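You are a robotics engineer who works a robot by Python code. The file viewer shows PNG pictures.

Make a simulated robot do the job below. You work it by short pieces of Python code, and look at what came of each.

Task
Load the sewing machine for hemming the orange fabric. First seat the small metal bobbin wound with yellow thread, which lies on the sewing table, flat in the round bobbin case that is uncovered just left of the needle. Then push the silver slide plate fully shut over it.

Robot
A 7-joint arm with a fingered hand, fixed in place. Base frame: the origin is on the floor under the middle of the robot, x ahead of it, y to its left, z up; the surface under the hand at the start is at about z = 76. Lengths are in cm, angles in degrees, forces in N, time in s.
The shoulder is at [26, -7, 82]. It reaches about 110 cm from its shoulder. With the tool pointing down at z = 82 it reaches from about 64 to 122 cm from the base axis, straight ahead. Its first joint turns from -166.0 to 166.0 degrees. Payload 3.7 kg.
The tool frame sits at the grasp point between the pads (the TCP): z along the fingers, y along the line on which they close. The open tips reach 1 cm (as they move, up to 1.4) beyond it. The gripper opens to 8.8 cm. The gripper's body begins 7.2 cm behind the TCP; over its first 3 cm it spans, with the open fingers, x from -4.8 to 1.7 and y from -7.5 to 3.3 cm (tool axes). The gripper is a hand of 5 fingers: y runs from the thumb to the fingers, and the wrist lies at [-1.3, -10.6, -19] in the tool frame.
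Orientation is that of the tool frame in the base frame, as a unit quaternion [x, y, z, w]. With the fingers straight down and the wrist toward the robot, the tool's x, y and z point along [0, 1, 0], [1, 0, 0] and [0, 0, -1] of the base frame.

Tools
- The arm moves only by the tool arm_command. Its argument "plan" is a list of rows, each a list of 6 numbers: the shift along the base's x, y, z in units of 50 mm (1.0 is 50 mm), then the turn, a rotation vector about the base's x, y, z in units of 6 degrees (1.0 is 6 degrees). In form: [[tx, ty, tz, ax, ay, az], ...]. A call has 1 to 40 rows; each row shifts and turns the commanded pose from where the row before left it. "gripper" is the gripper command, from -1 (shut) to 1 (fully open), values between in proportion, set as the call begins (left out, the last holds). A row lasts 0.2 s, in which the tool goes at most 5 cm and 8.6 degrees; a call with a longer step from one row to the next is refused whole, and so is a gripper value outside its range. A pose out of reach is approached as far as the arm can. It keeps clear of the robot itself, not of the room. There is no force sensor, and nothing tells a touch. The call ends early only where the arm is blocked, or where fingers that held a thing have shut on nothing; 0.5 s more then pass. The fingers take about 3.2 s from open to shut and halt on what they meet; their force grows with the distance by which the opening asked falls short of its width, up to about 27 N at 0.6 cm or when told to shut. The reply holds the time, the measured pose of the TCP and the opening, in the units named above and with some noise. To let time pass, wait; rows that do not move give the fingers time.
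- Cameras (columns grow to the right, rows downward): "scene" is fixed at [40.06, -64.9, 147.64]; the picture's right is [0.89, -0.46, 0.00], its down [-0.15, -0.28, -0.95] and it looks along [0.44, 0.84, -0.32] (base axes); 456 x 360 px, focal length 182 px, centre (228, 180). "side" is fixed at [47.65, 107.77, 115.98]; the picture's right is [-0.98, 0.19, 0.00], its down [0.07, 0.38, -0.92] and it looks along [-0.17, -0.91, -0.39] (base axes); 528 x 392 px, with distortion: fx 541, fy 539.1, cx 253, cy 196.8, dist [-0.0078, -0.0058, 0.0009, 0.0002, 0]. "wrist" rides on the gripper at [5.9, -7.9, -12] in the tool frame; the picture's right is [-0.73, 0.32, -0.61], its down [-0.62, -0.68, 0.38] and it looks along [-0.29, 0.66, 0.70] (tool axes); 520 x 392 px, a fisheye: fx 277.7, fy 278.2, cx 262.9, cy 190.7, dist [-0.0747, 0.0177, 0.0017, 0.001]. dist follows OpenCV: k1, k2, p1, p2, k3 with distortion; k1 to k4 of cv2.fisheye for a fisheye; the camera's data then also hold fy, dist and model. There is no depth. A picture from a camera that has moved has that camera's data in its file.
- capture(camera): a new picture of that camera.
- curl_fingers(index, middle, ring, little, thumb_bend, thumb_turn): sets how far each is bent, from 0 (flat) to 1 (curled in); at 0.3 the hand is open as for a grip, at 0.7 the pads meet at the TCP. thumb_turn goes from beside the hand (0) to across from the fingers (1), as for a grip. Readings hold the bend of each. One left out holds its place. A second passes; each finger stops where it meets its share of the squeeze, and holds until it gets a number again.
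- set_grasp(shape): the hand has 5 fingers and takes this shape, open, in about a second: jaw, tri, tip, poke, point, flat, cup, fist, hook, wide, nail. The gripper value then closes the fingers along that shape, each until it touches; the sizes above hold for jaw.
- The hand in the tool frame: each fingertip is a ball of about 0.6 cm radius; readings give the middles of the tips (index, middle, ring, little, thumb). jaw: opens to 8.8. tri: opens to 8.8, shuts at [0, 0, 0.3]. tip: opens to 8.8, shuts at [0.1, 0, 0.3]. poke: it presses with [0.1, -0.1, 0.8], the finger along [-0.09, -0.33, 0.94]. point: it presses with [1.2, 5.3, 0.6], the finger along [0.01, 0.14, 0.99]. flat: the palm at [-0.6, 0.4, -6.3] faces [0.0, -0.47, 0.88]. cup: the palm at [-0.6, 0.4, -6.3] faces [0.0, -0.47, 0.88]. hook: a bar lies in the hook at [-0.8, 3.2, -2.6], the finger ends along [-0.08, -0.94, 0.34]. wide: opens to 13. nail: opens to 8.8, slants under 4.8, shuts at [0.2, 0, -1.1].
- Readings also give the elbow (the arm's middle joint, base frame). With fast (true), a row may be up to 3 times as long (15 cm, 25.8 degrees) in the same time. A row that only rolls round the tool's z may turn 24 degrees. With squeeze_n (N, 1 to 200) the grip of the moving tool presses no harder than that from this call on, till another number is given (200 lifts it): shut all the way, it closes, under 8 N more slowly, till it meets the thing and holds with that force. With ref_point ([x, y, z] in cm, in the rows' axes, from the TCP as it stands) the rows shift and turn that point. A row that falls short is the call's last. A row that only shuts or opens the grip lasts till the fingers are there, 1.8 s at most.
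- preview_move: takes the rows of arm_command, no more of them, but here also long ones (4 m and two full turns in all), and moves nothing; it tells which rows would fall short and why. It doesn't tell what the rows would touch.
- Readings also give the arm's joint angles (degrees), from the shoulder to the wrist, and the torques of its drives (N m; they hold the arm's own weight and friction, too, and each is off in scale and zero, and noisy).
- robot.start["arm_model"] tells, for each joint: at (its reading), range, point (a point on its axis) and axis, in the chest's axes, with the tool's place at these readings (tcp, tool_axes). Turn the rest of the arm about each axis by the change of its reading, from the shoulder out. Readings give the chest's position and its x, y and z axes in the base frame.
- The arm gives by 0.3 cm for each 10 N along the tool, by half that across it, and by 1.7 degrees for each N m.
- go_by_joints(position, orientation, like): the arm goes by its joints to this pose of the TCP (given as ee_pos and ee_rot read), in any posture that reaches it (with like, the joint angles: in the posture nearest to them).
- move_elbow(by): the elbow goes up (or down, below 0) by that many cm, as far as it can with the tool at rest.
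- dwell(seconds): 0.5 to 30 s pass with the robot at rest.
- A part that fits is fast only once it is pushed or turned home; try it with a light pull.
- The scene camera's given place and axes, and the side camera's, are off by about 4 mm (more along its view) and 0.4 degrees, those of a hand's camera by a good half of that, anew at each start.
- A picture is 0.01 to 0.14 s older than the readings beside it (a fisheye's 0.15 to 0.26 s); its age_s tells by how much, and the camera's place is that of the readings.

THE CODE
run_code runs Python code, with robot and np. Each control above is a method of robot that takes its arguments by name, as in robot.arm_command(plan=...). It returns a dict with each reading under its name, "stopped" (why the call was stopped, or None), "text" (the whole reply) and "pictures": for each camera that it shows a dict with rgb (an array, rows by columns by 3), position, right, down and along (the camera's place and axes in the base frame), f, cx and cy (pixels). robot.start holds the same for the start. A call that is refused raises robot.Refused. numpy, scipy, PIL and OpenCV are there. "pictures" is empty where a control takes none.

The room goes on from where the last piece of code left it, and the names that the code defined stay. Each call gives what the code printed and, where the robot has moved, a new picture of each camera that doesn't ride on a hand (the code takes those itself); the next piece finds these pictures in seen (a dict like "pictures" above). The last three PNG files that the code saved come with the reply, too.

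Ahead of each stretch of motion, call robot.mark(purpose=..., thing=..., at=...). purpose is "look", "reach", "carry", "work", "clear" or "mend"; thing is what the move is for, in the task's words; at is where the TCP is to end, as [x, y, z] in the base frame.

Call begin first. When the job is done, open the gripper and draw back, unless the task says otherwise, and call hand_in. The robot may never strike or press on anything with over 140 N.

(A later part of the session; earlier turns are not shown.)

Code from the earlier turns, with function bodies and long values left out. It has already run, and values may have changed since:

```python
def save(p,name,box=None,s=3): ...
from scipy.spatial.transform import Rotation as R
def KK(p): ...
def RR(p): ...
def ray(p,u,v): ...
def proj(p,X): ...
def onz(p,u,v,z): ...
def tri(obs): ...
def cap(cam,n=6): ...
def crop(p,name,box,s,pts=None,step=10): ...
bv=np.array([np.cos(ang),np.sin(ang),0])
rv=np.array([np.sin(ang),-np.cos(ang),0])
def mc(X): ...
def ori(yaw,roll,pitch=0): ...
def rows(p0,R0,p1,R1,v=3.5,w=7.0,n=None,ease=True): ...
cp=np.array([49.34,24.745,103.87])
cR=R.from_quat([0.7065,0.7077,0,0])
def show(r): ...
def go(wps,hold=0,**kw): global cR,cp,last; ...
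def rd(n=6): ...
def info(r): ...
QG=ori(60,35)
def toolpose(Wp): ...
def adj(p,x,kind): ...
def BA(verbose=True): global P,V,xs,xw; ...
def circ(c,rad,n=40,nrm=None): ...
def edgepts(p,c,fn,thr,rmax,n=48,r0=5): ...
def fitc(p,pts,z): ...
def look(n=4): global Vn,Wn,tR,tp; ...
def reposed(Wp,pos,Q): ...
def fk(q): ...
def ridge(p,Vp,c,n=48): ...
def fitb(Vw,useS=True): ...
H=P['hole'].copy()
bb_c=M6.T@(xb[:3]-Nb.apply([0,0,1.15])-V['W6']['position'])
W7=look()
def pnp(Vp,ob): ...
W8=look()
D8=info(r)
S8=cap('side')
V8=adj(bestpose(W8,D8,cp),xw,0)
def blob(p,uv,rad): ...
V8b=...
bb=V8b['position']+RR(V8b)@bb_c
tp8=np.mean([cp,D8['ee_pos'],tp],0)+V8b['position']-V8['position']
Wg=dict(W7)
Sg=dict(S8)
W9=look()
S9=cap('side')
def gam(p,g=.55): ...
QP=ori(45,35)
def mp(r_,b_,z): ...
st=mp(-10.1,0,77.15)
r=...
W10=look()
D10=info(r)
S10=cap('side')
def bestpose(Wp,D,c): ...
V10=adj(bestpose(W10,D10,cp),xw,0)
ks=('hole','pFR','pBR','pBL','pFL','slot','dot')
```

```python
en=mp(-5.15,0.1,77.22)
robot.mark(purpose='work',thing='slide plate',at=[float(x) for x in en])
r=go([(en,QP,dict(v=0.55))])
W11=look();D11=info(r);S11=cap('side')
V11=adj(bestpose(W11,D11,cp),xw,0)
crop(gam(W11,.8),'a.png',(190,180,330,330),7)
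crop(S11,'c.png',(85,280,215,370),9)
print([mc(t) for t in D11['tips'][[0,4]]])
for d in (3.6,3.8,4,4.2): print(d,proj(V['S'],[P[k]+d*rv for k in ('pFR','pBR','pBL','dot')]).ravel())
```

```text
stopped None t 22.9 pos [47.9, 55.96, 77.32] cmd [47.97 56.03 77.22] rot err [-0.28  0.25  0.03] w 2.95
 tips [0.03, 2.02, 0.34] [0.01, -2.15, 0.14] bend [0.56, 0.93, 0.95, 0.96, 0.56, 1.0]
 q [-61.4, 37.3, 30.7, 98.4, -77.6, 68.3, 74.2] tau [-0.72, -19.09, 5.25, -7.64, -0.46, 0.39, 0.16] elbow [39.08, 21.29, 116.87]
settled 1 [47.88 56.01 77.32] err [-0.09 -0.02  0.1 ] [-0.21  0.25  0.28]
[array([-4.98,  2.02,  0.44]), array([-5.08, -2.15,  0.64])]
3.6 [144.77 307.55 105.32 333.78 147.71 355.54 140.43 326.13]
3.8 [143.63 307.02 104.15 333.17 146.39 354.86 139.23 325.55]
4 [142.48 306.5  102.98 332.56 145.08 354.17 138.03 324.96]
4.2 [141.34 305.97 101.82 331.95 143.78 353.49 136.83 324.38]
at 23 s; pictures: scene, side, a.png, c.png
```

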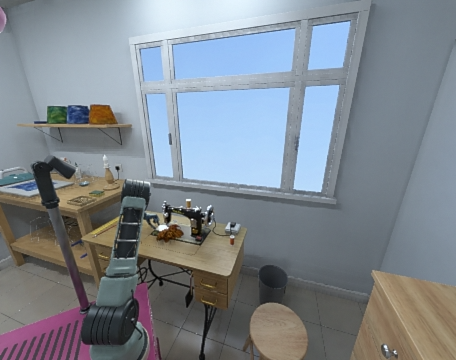

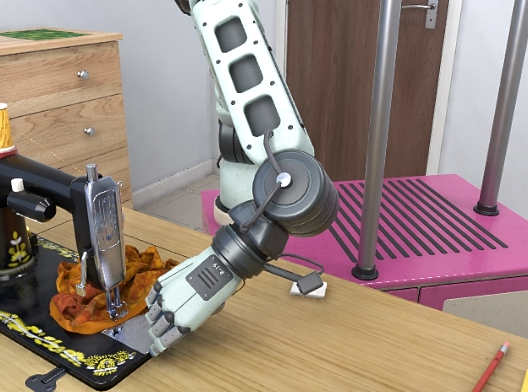

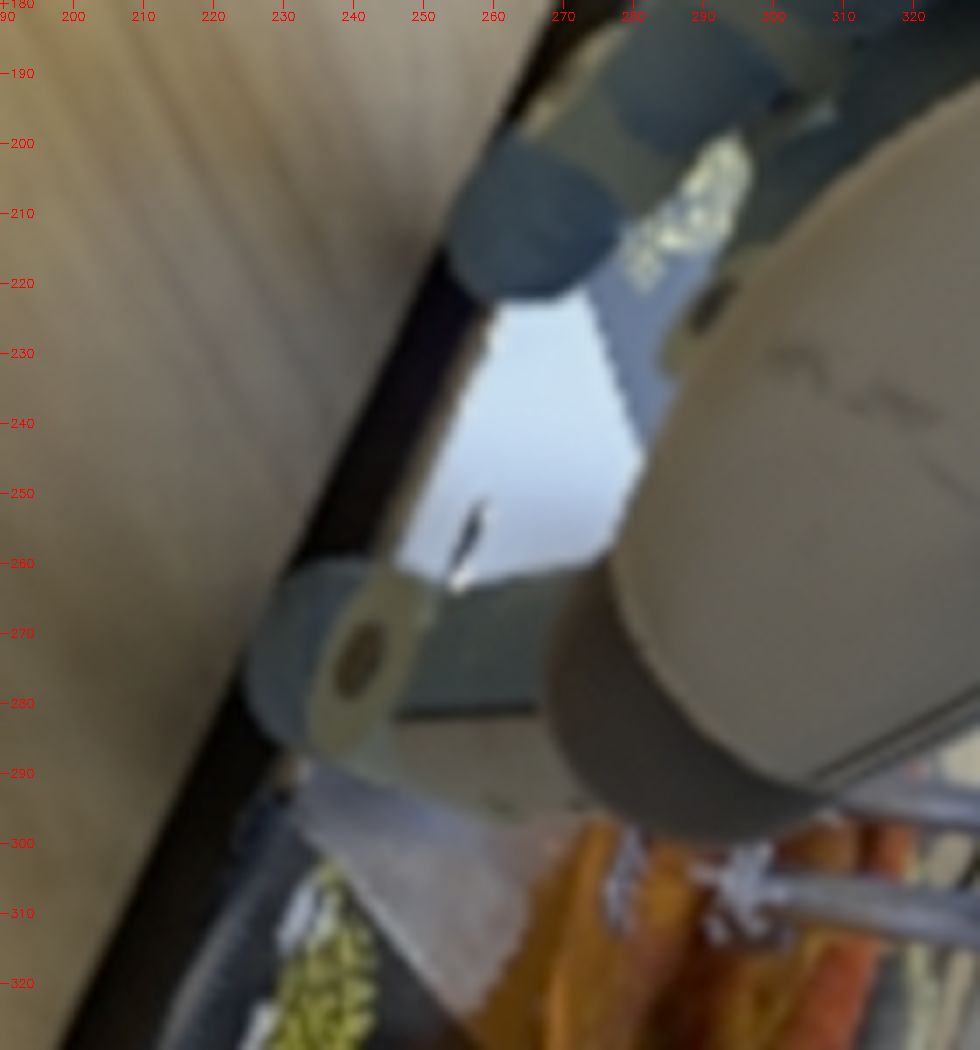

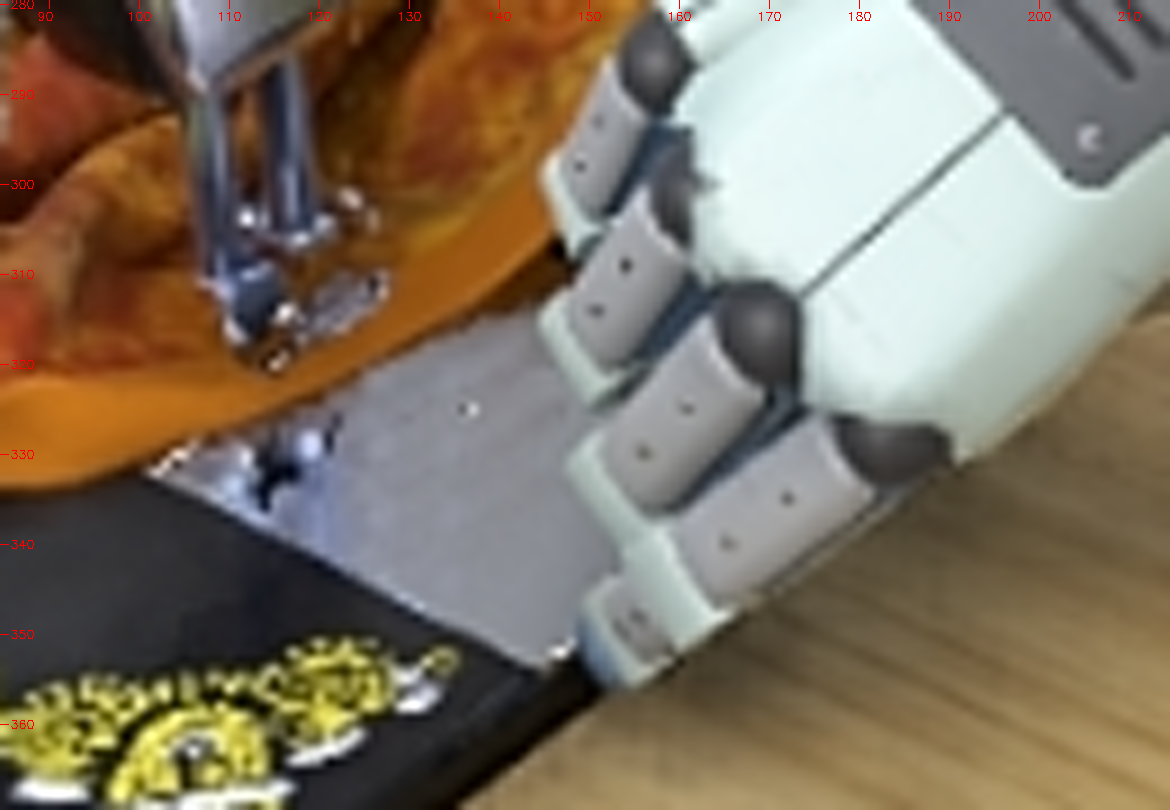

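```python
en=mp(-4.9,0.1,77.2)
robot.mark(purpose='work',thing='slide plate',at=[float(x) for x in en])
r=go([(en,QP,dict(n=2))])
W12=look();D12=info(r);S12=cap('side')
def wblob(p,uv,rad=3):
    q=dict(p);q['rgb']=255-p['rgb'];return np.array(blob(q,uv,rad))
for s_ in (S11,S12):
    uv=wblob(s_,(137,325));print(uv,mc(onz(V['S'],*uv,76.82))-mc(onz(V['S'],*wblob(S10,(163,337)),76.82)))
print([mc(t) for t in D12['tips'][[0,4]]])
crop(gam(W12,.8),'a.png',(190,180,330,330),7)
crop(S11,'b.png',(92,315,162,362),16)
crop(S12,'c.png',(92,315,162,362),16)
```

```text
stopped None t 23.8 pos [48.01, 55.91, 77.46] cmd [48.15 55.86 77.2 ] rot err [-0.24  0.23  0.26] w 3.04
 tips [0.05, 2.04, 0.26] [0.1, -2.13, 0.19] bend [0.56, 0.93, 0.95, 0.96, 0.55, 1.0]
 q [-61.3, 37.2, 30.7, 98.5, -77.6, 68.1, 74.1] tau [1.05, -19.41, 2.94, -7.53, -0.48, 0.83, 0.01] elbow [39.34, 21.2, 116.92]
settled 1 [47.91 55.98 77.4 ] err [-0.24  0.13  0.2 ] [-0.12  0.4   0.33]
[137. 325.] [4.11 0.09 0.  ]
[137. 324.] [ 4.25 -0.05  0.  ]
[array([-4.94,  2.08,  0.64]), array([-5.  , -2.09,  0.69])]
at 24 s; pictures: scene, side, a.png, b.png, c.png
```

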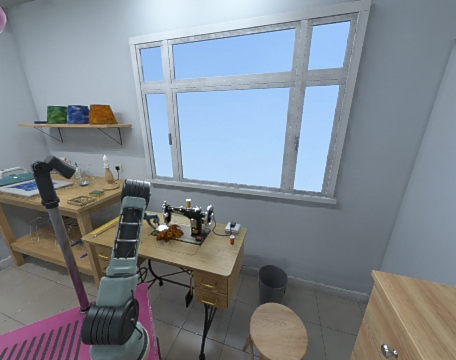

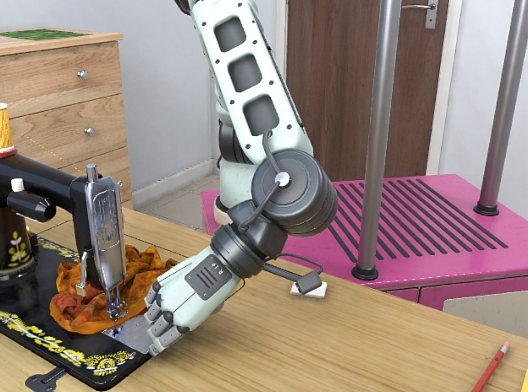

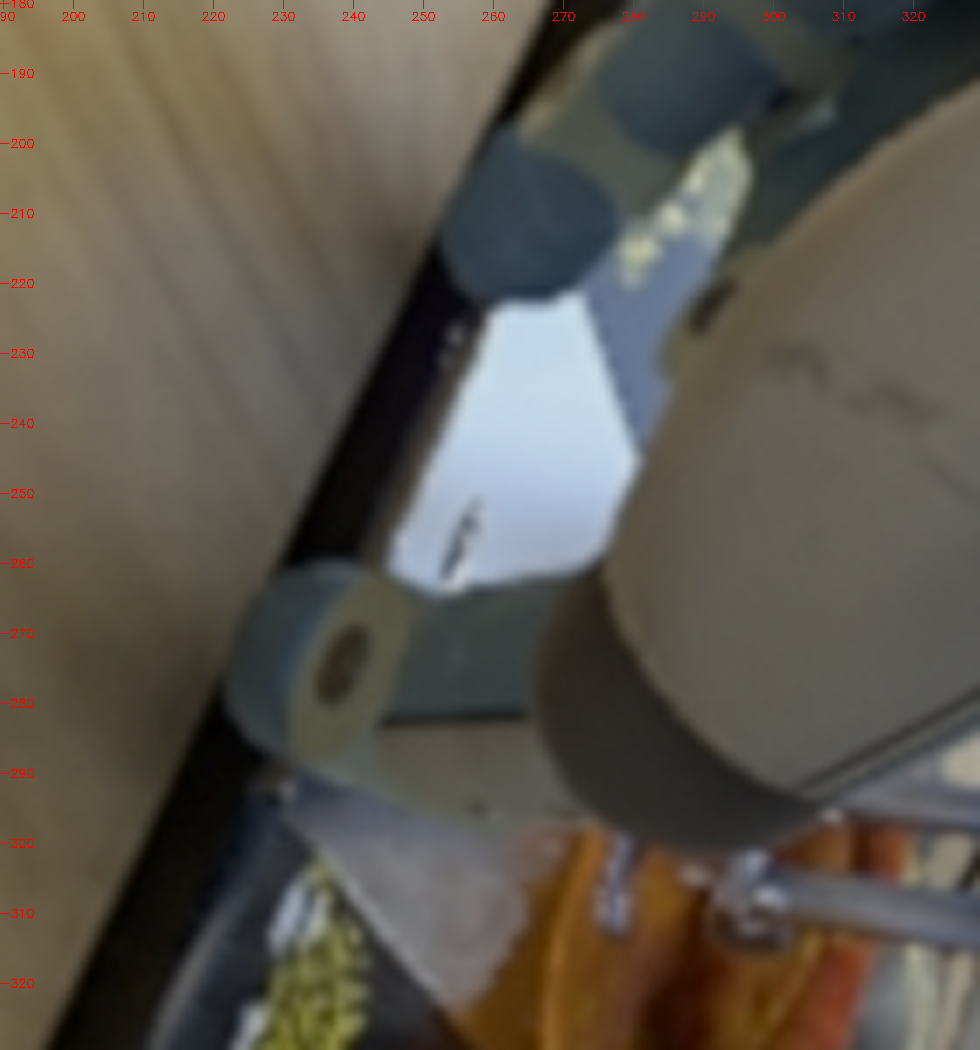

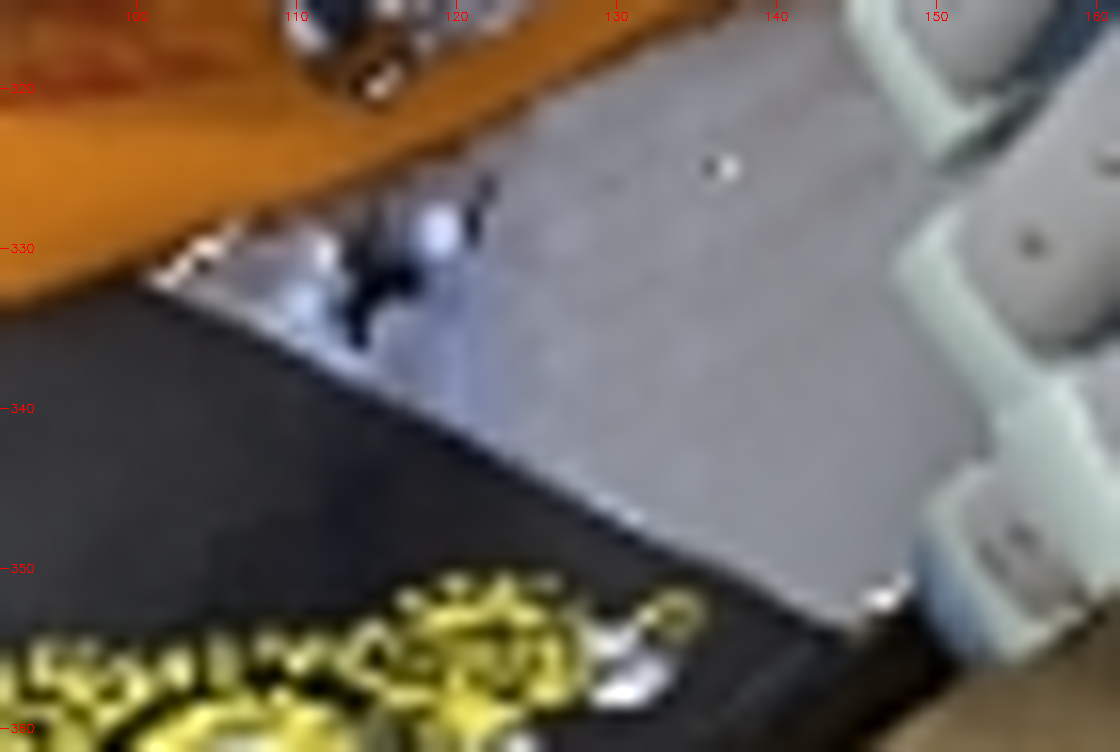

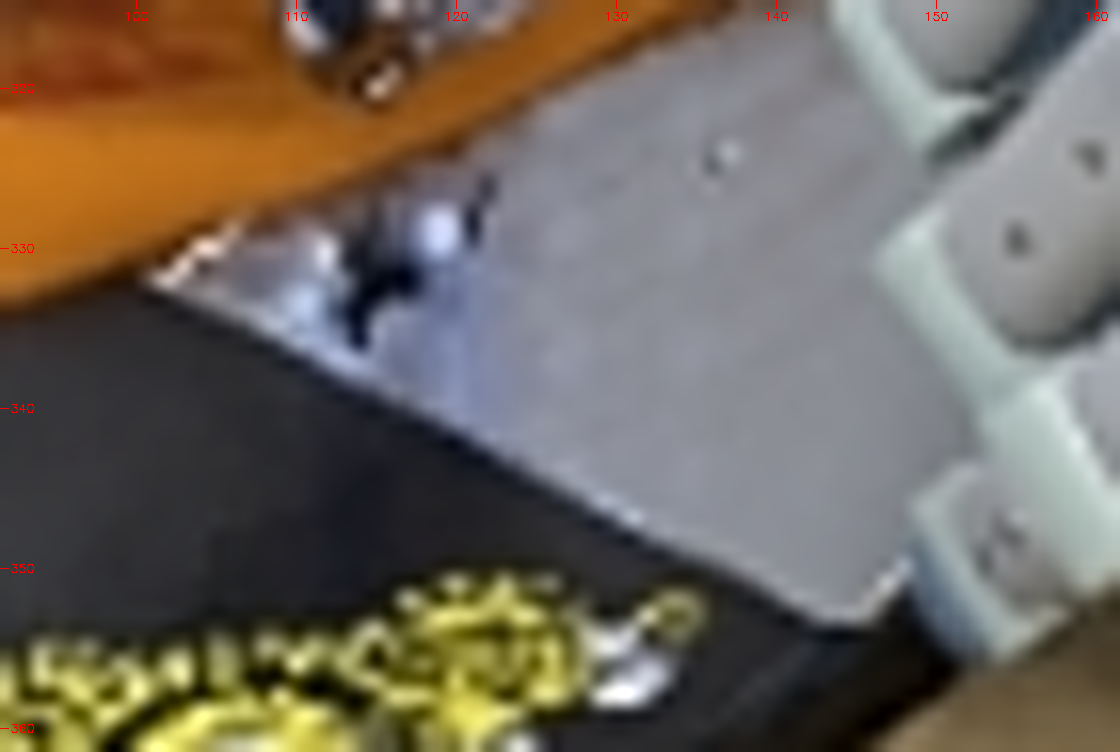

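```python
fin=mp(-9,-3,88)
robot.mark(purpose='clear',thing='slide plate',at=[float(x) for x in fin])
r=go([(mp(-6.0,0.1,77.7),QP,dict(n=1)),(mp(-7.0,-0.1,79.5),QP,dict(n=1)),(fin,QP,dict(n=5))],gripper=1,squeeze_n=200)
W13=look(8);D13=info(r);S13=cap('side',10)
V13=adj(bestpose(W13,D13,cp),xw,0)
c=proj(V13,mp(0,0,76.8))[0].astype(int);print(c)
crop(gam(W13,.8),'a.png',(c[0]-60,c[1]-65,c[0]+55,c[1]+50),9,pts=proj(V13,[P[k]+4.2*rv for k in ('pFR','pBR','pBL','pFL')]))
crop(S13,'b.png',(85,290,205,370),10)
save(S13,'c.png',None,2)
```

```text
stopped None t 25.9 pos [42.91, 56.76, 88.26] cmd [43.06 56.56 88.  ] rot err [-0.31  0.26  0.13] w 7.91
 tips [0.12, 4.71, 0.28] [-0.02, -5.01, 0.14] bend [0.31, 0.93, 0.95, 0.96, 0.36, 0.98]
 q [-63.5, 31.1, 34.7, 92.3, -69.9, 76.3, 65.0] tau [-0.57, -18.93, 5.52, -9.28, -0.53, 0.26, 0.11] elbow [35.92, 18.21, 120.36]
settled 2 [42.81 56.75 88.37] err [-0.24  0.19  0.37] [-0.12  0.09  0.23]
[190 256]
at 28 s; pictures: scene, side, a.png, b.png, c.png
```

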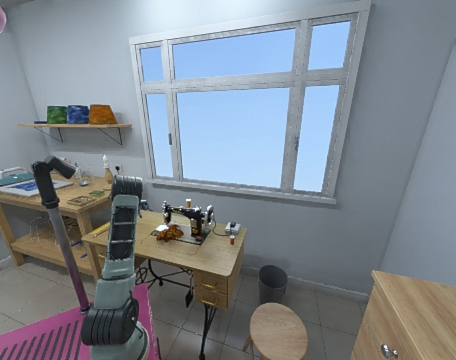

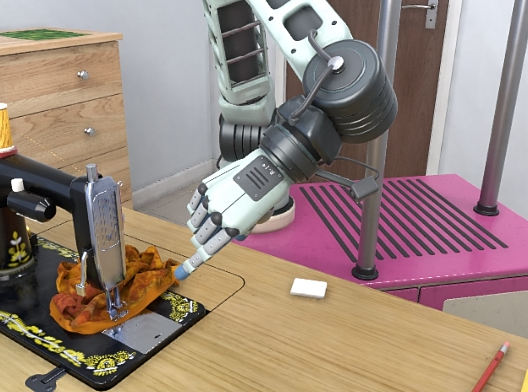

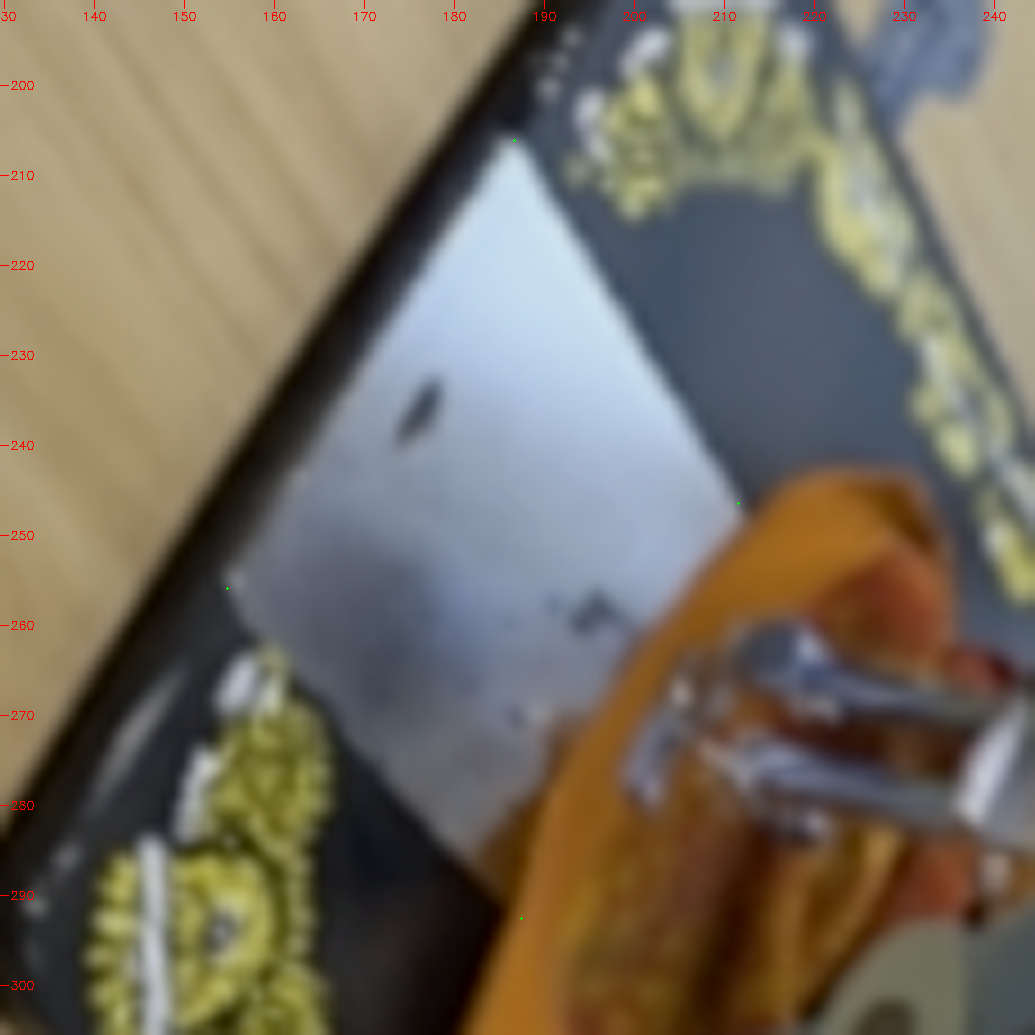

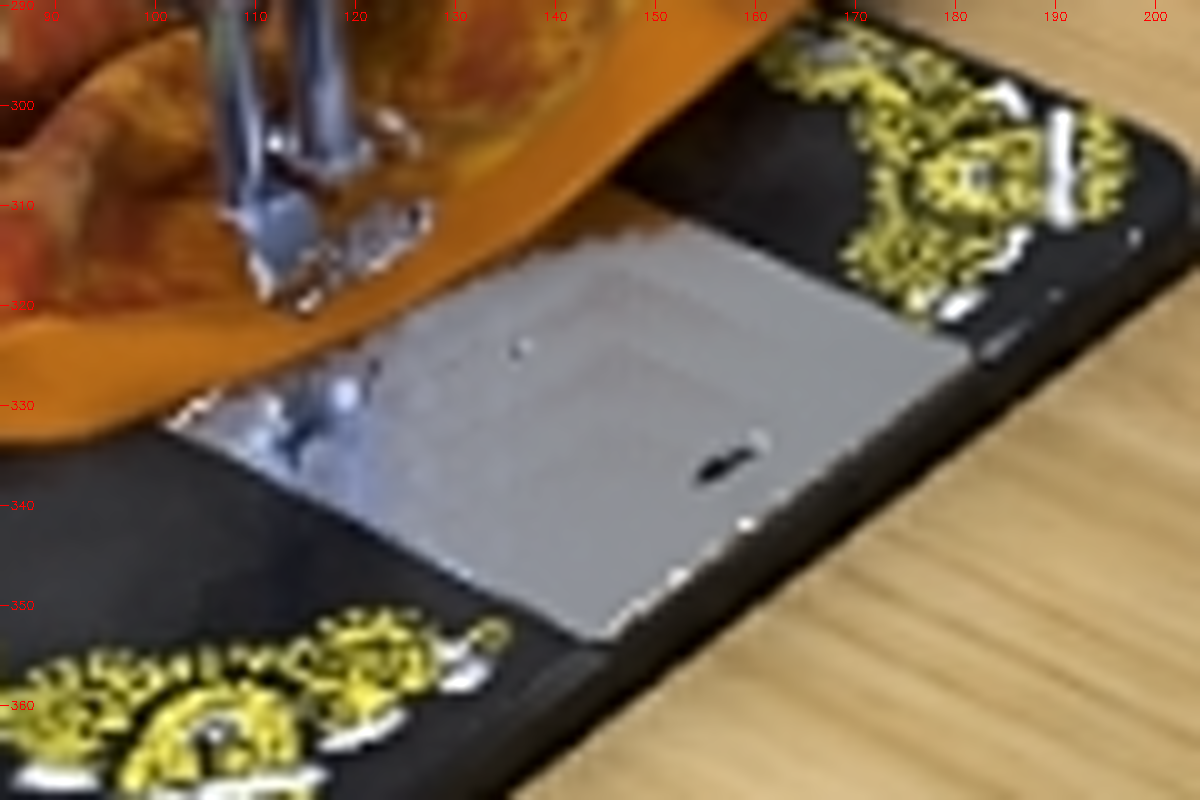

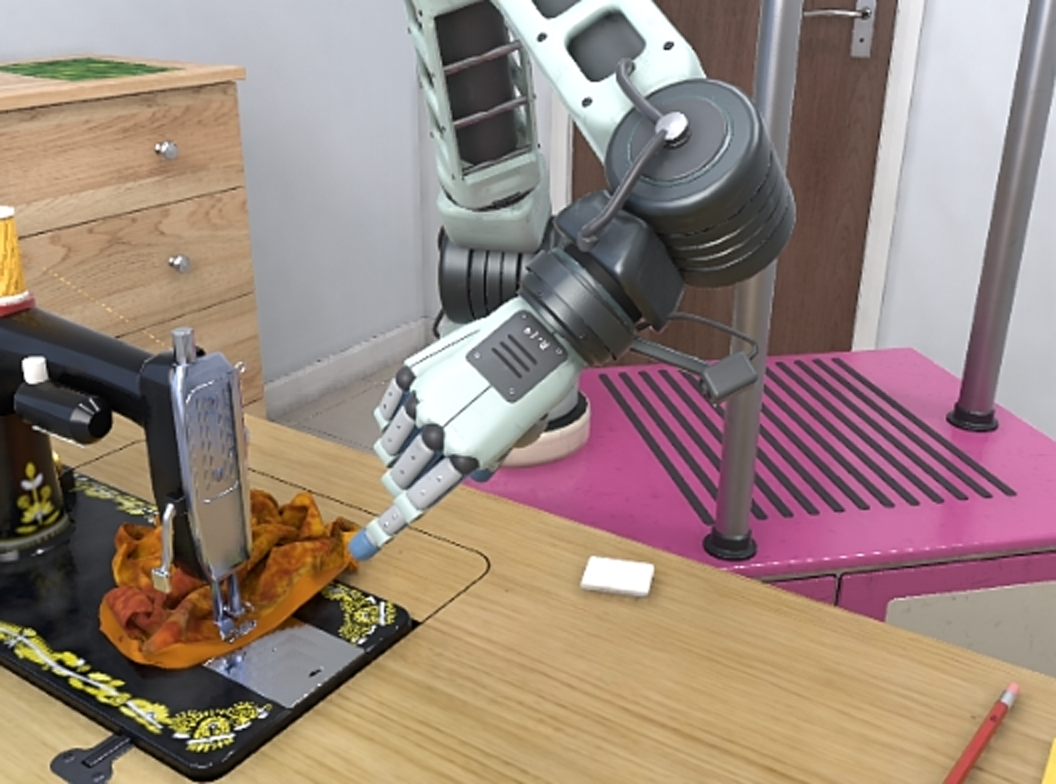

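Request:
hand_in()

```text
Handed in.
```

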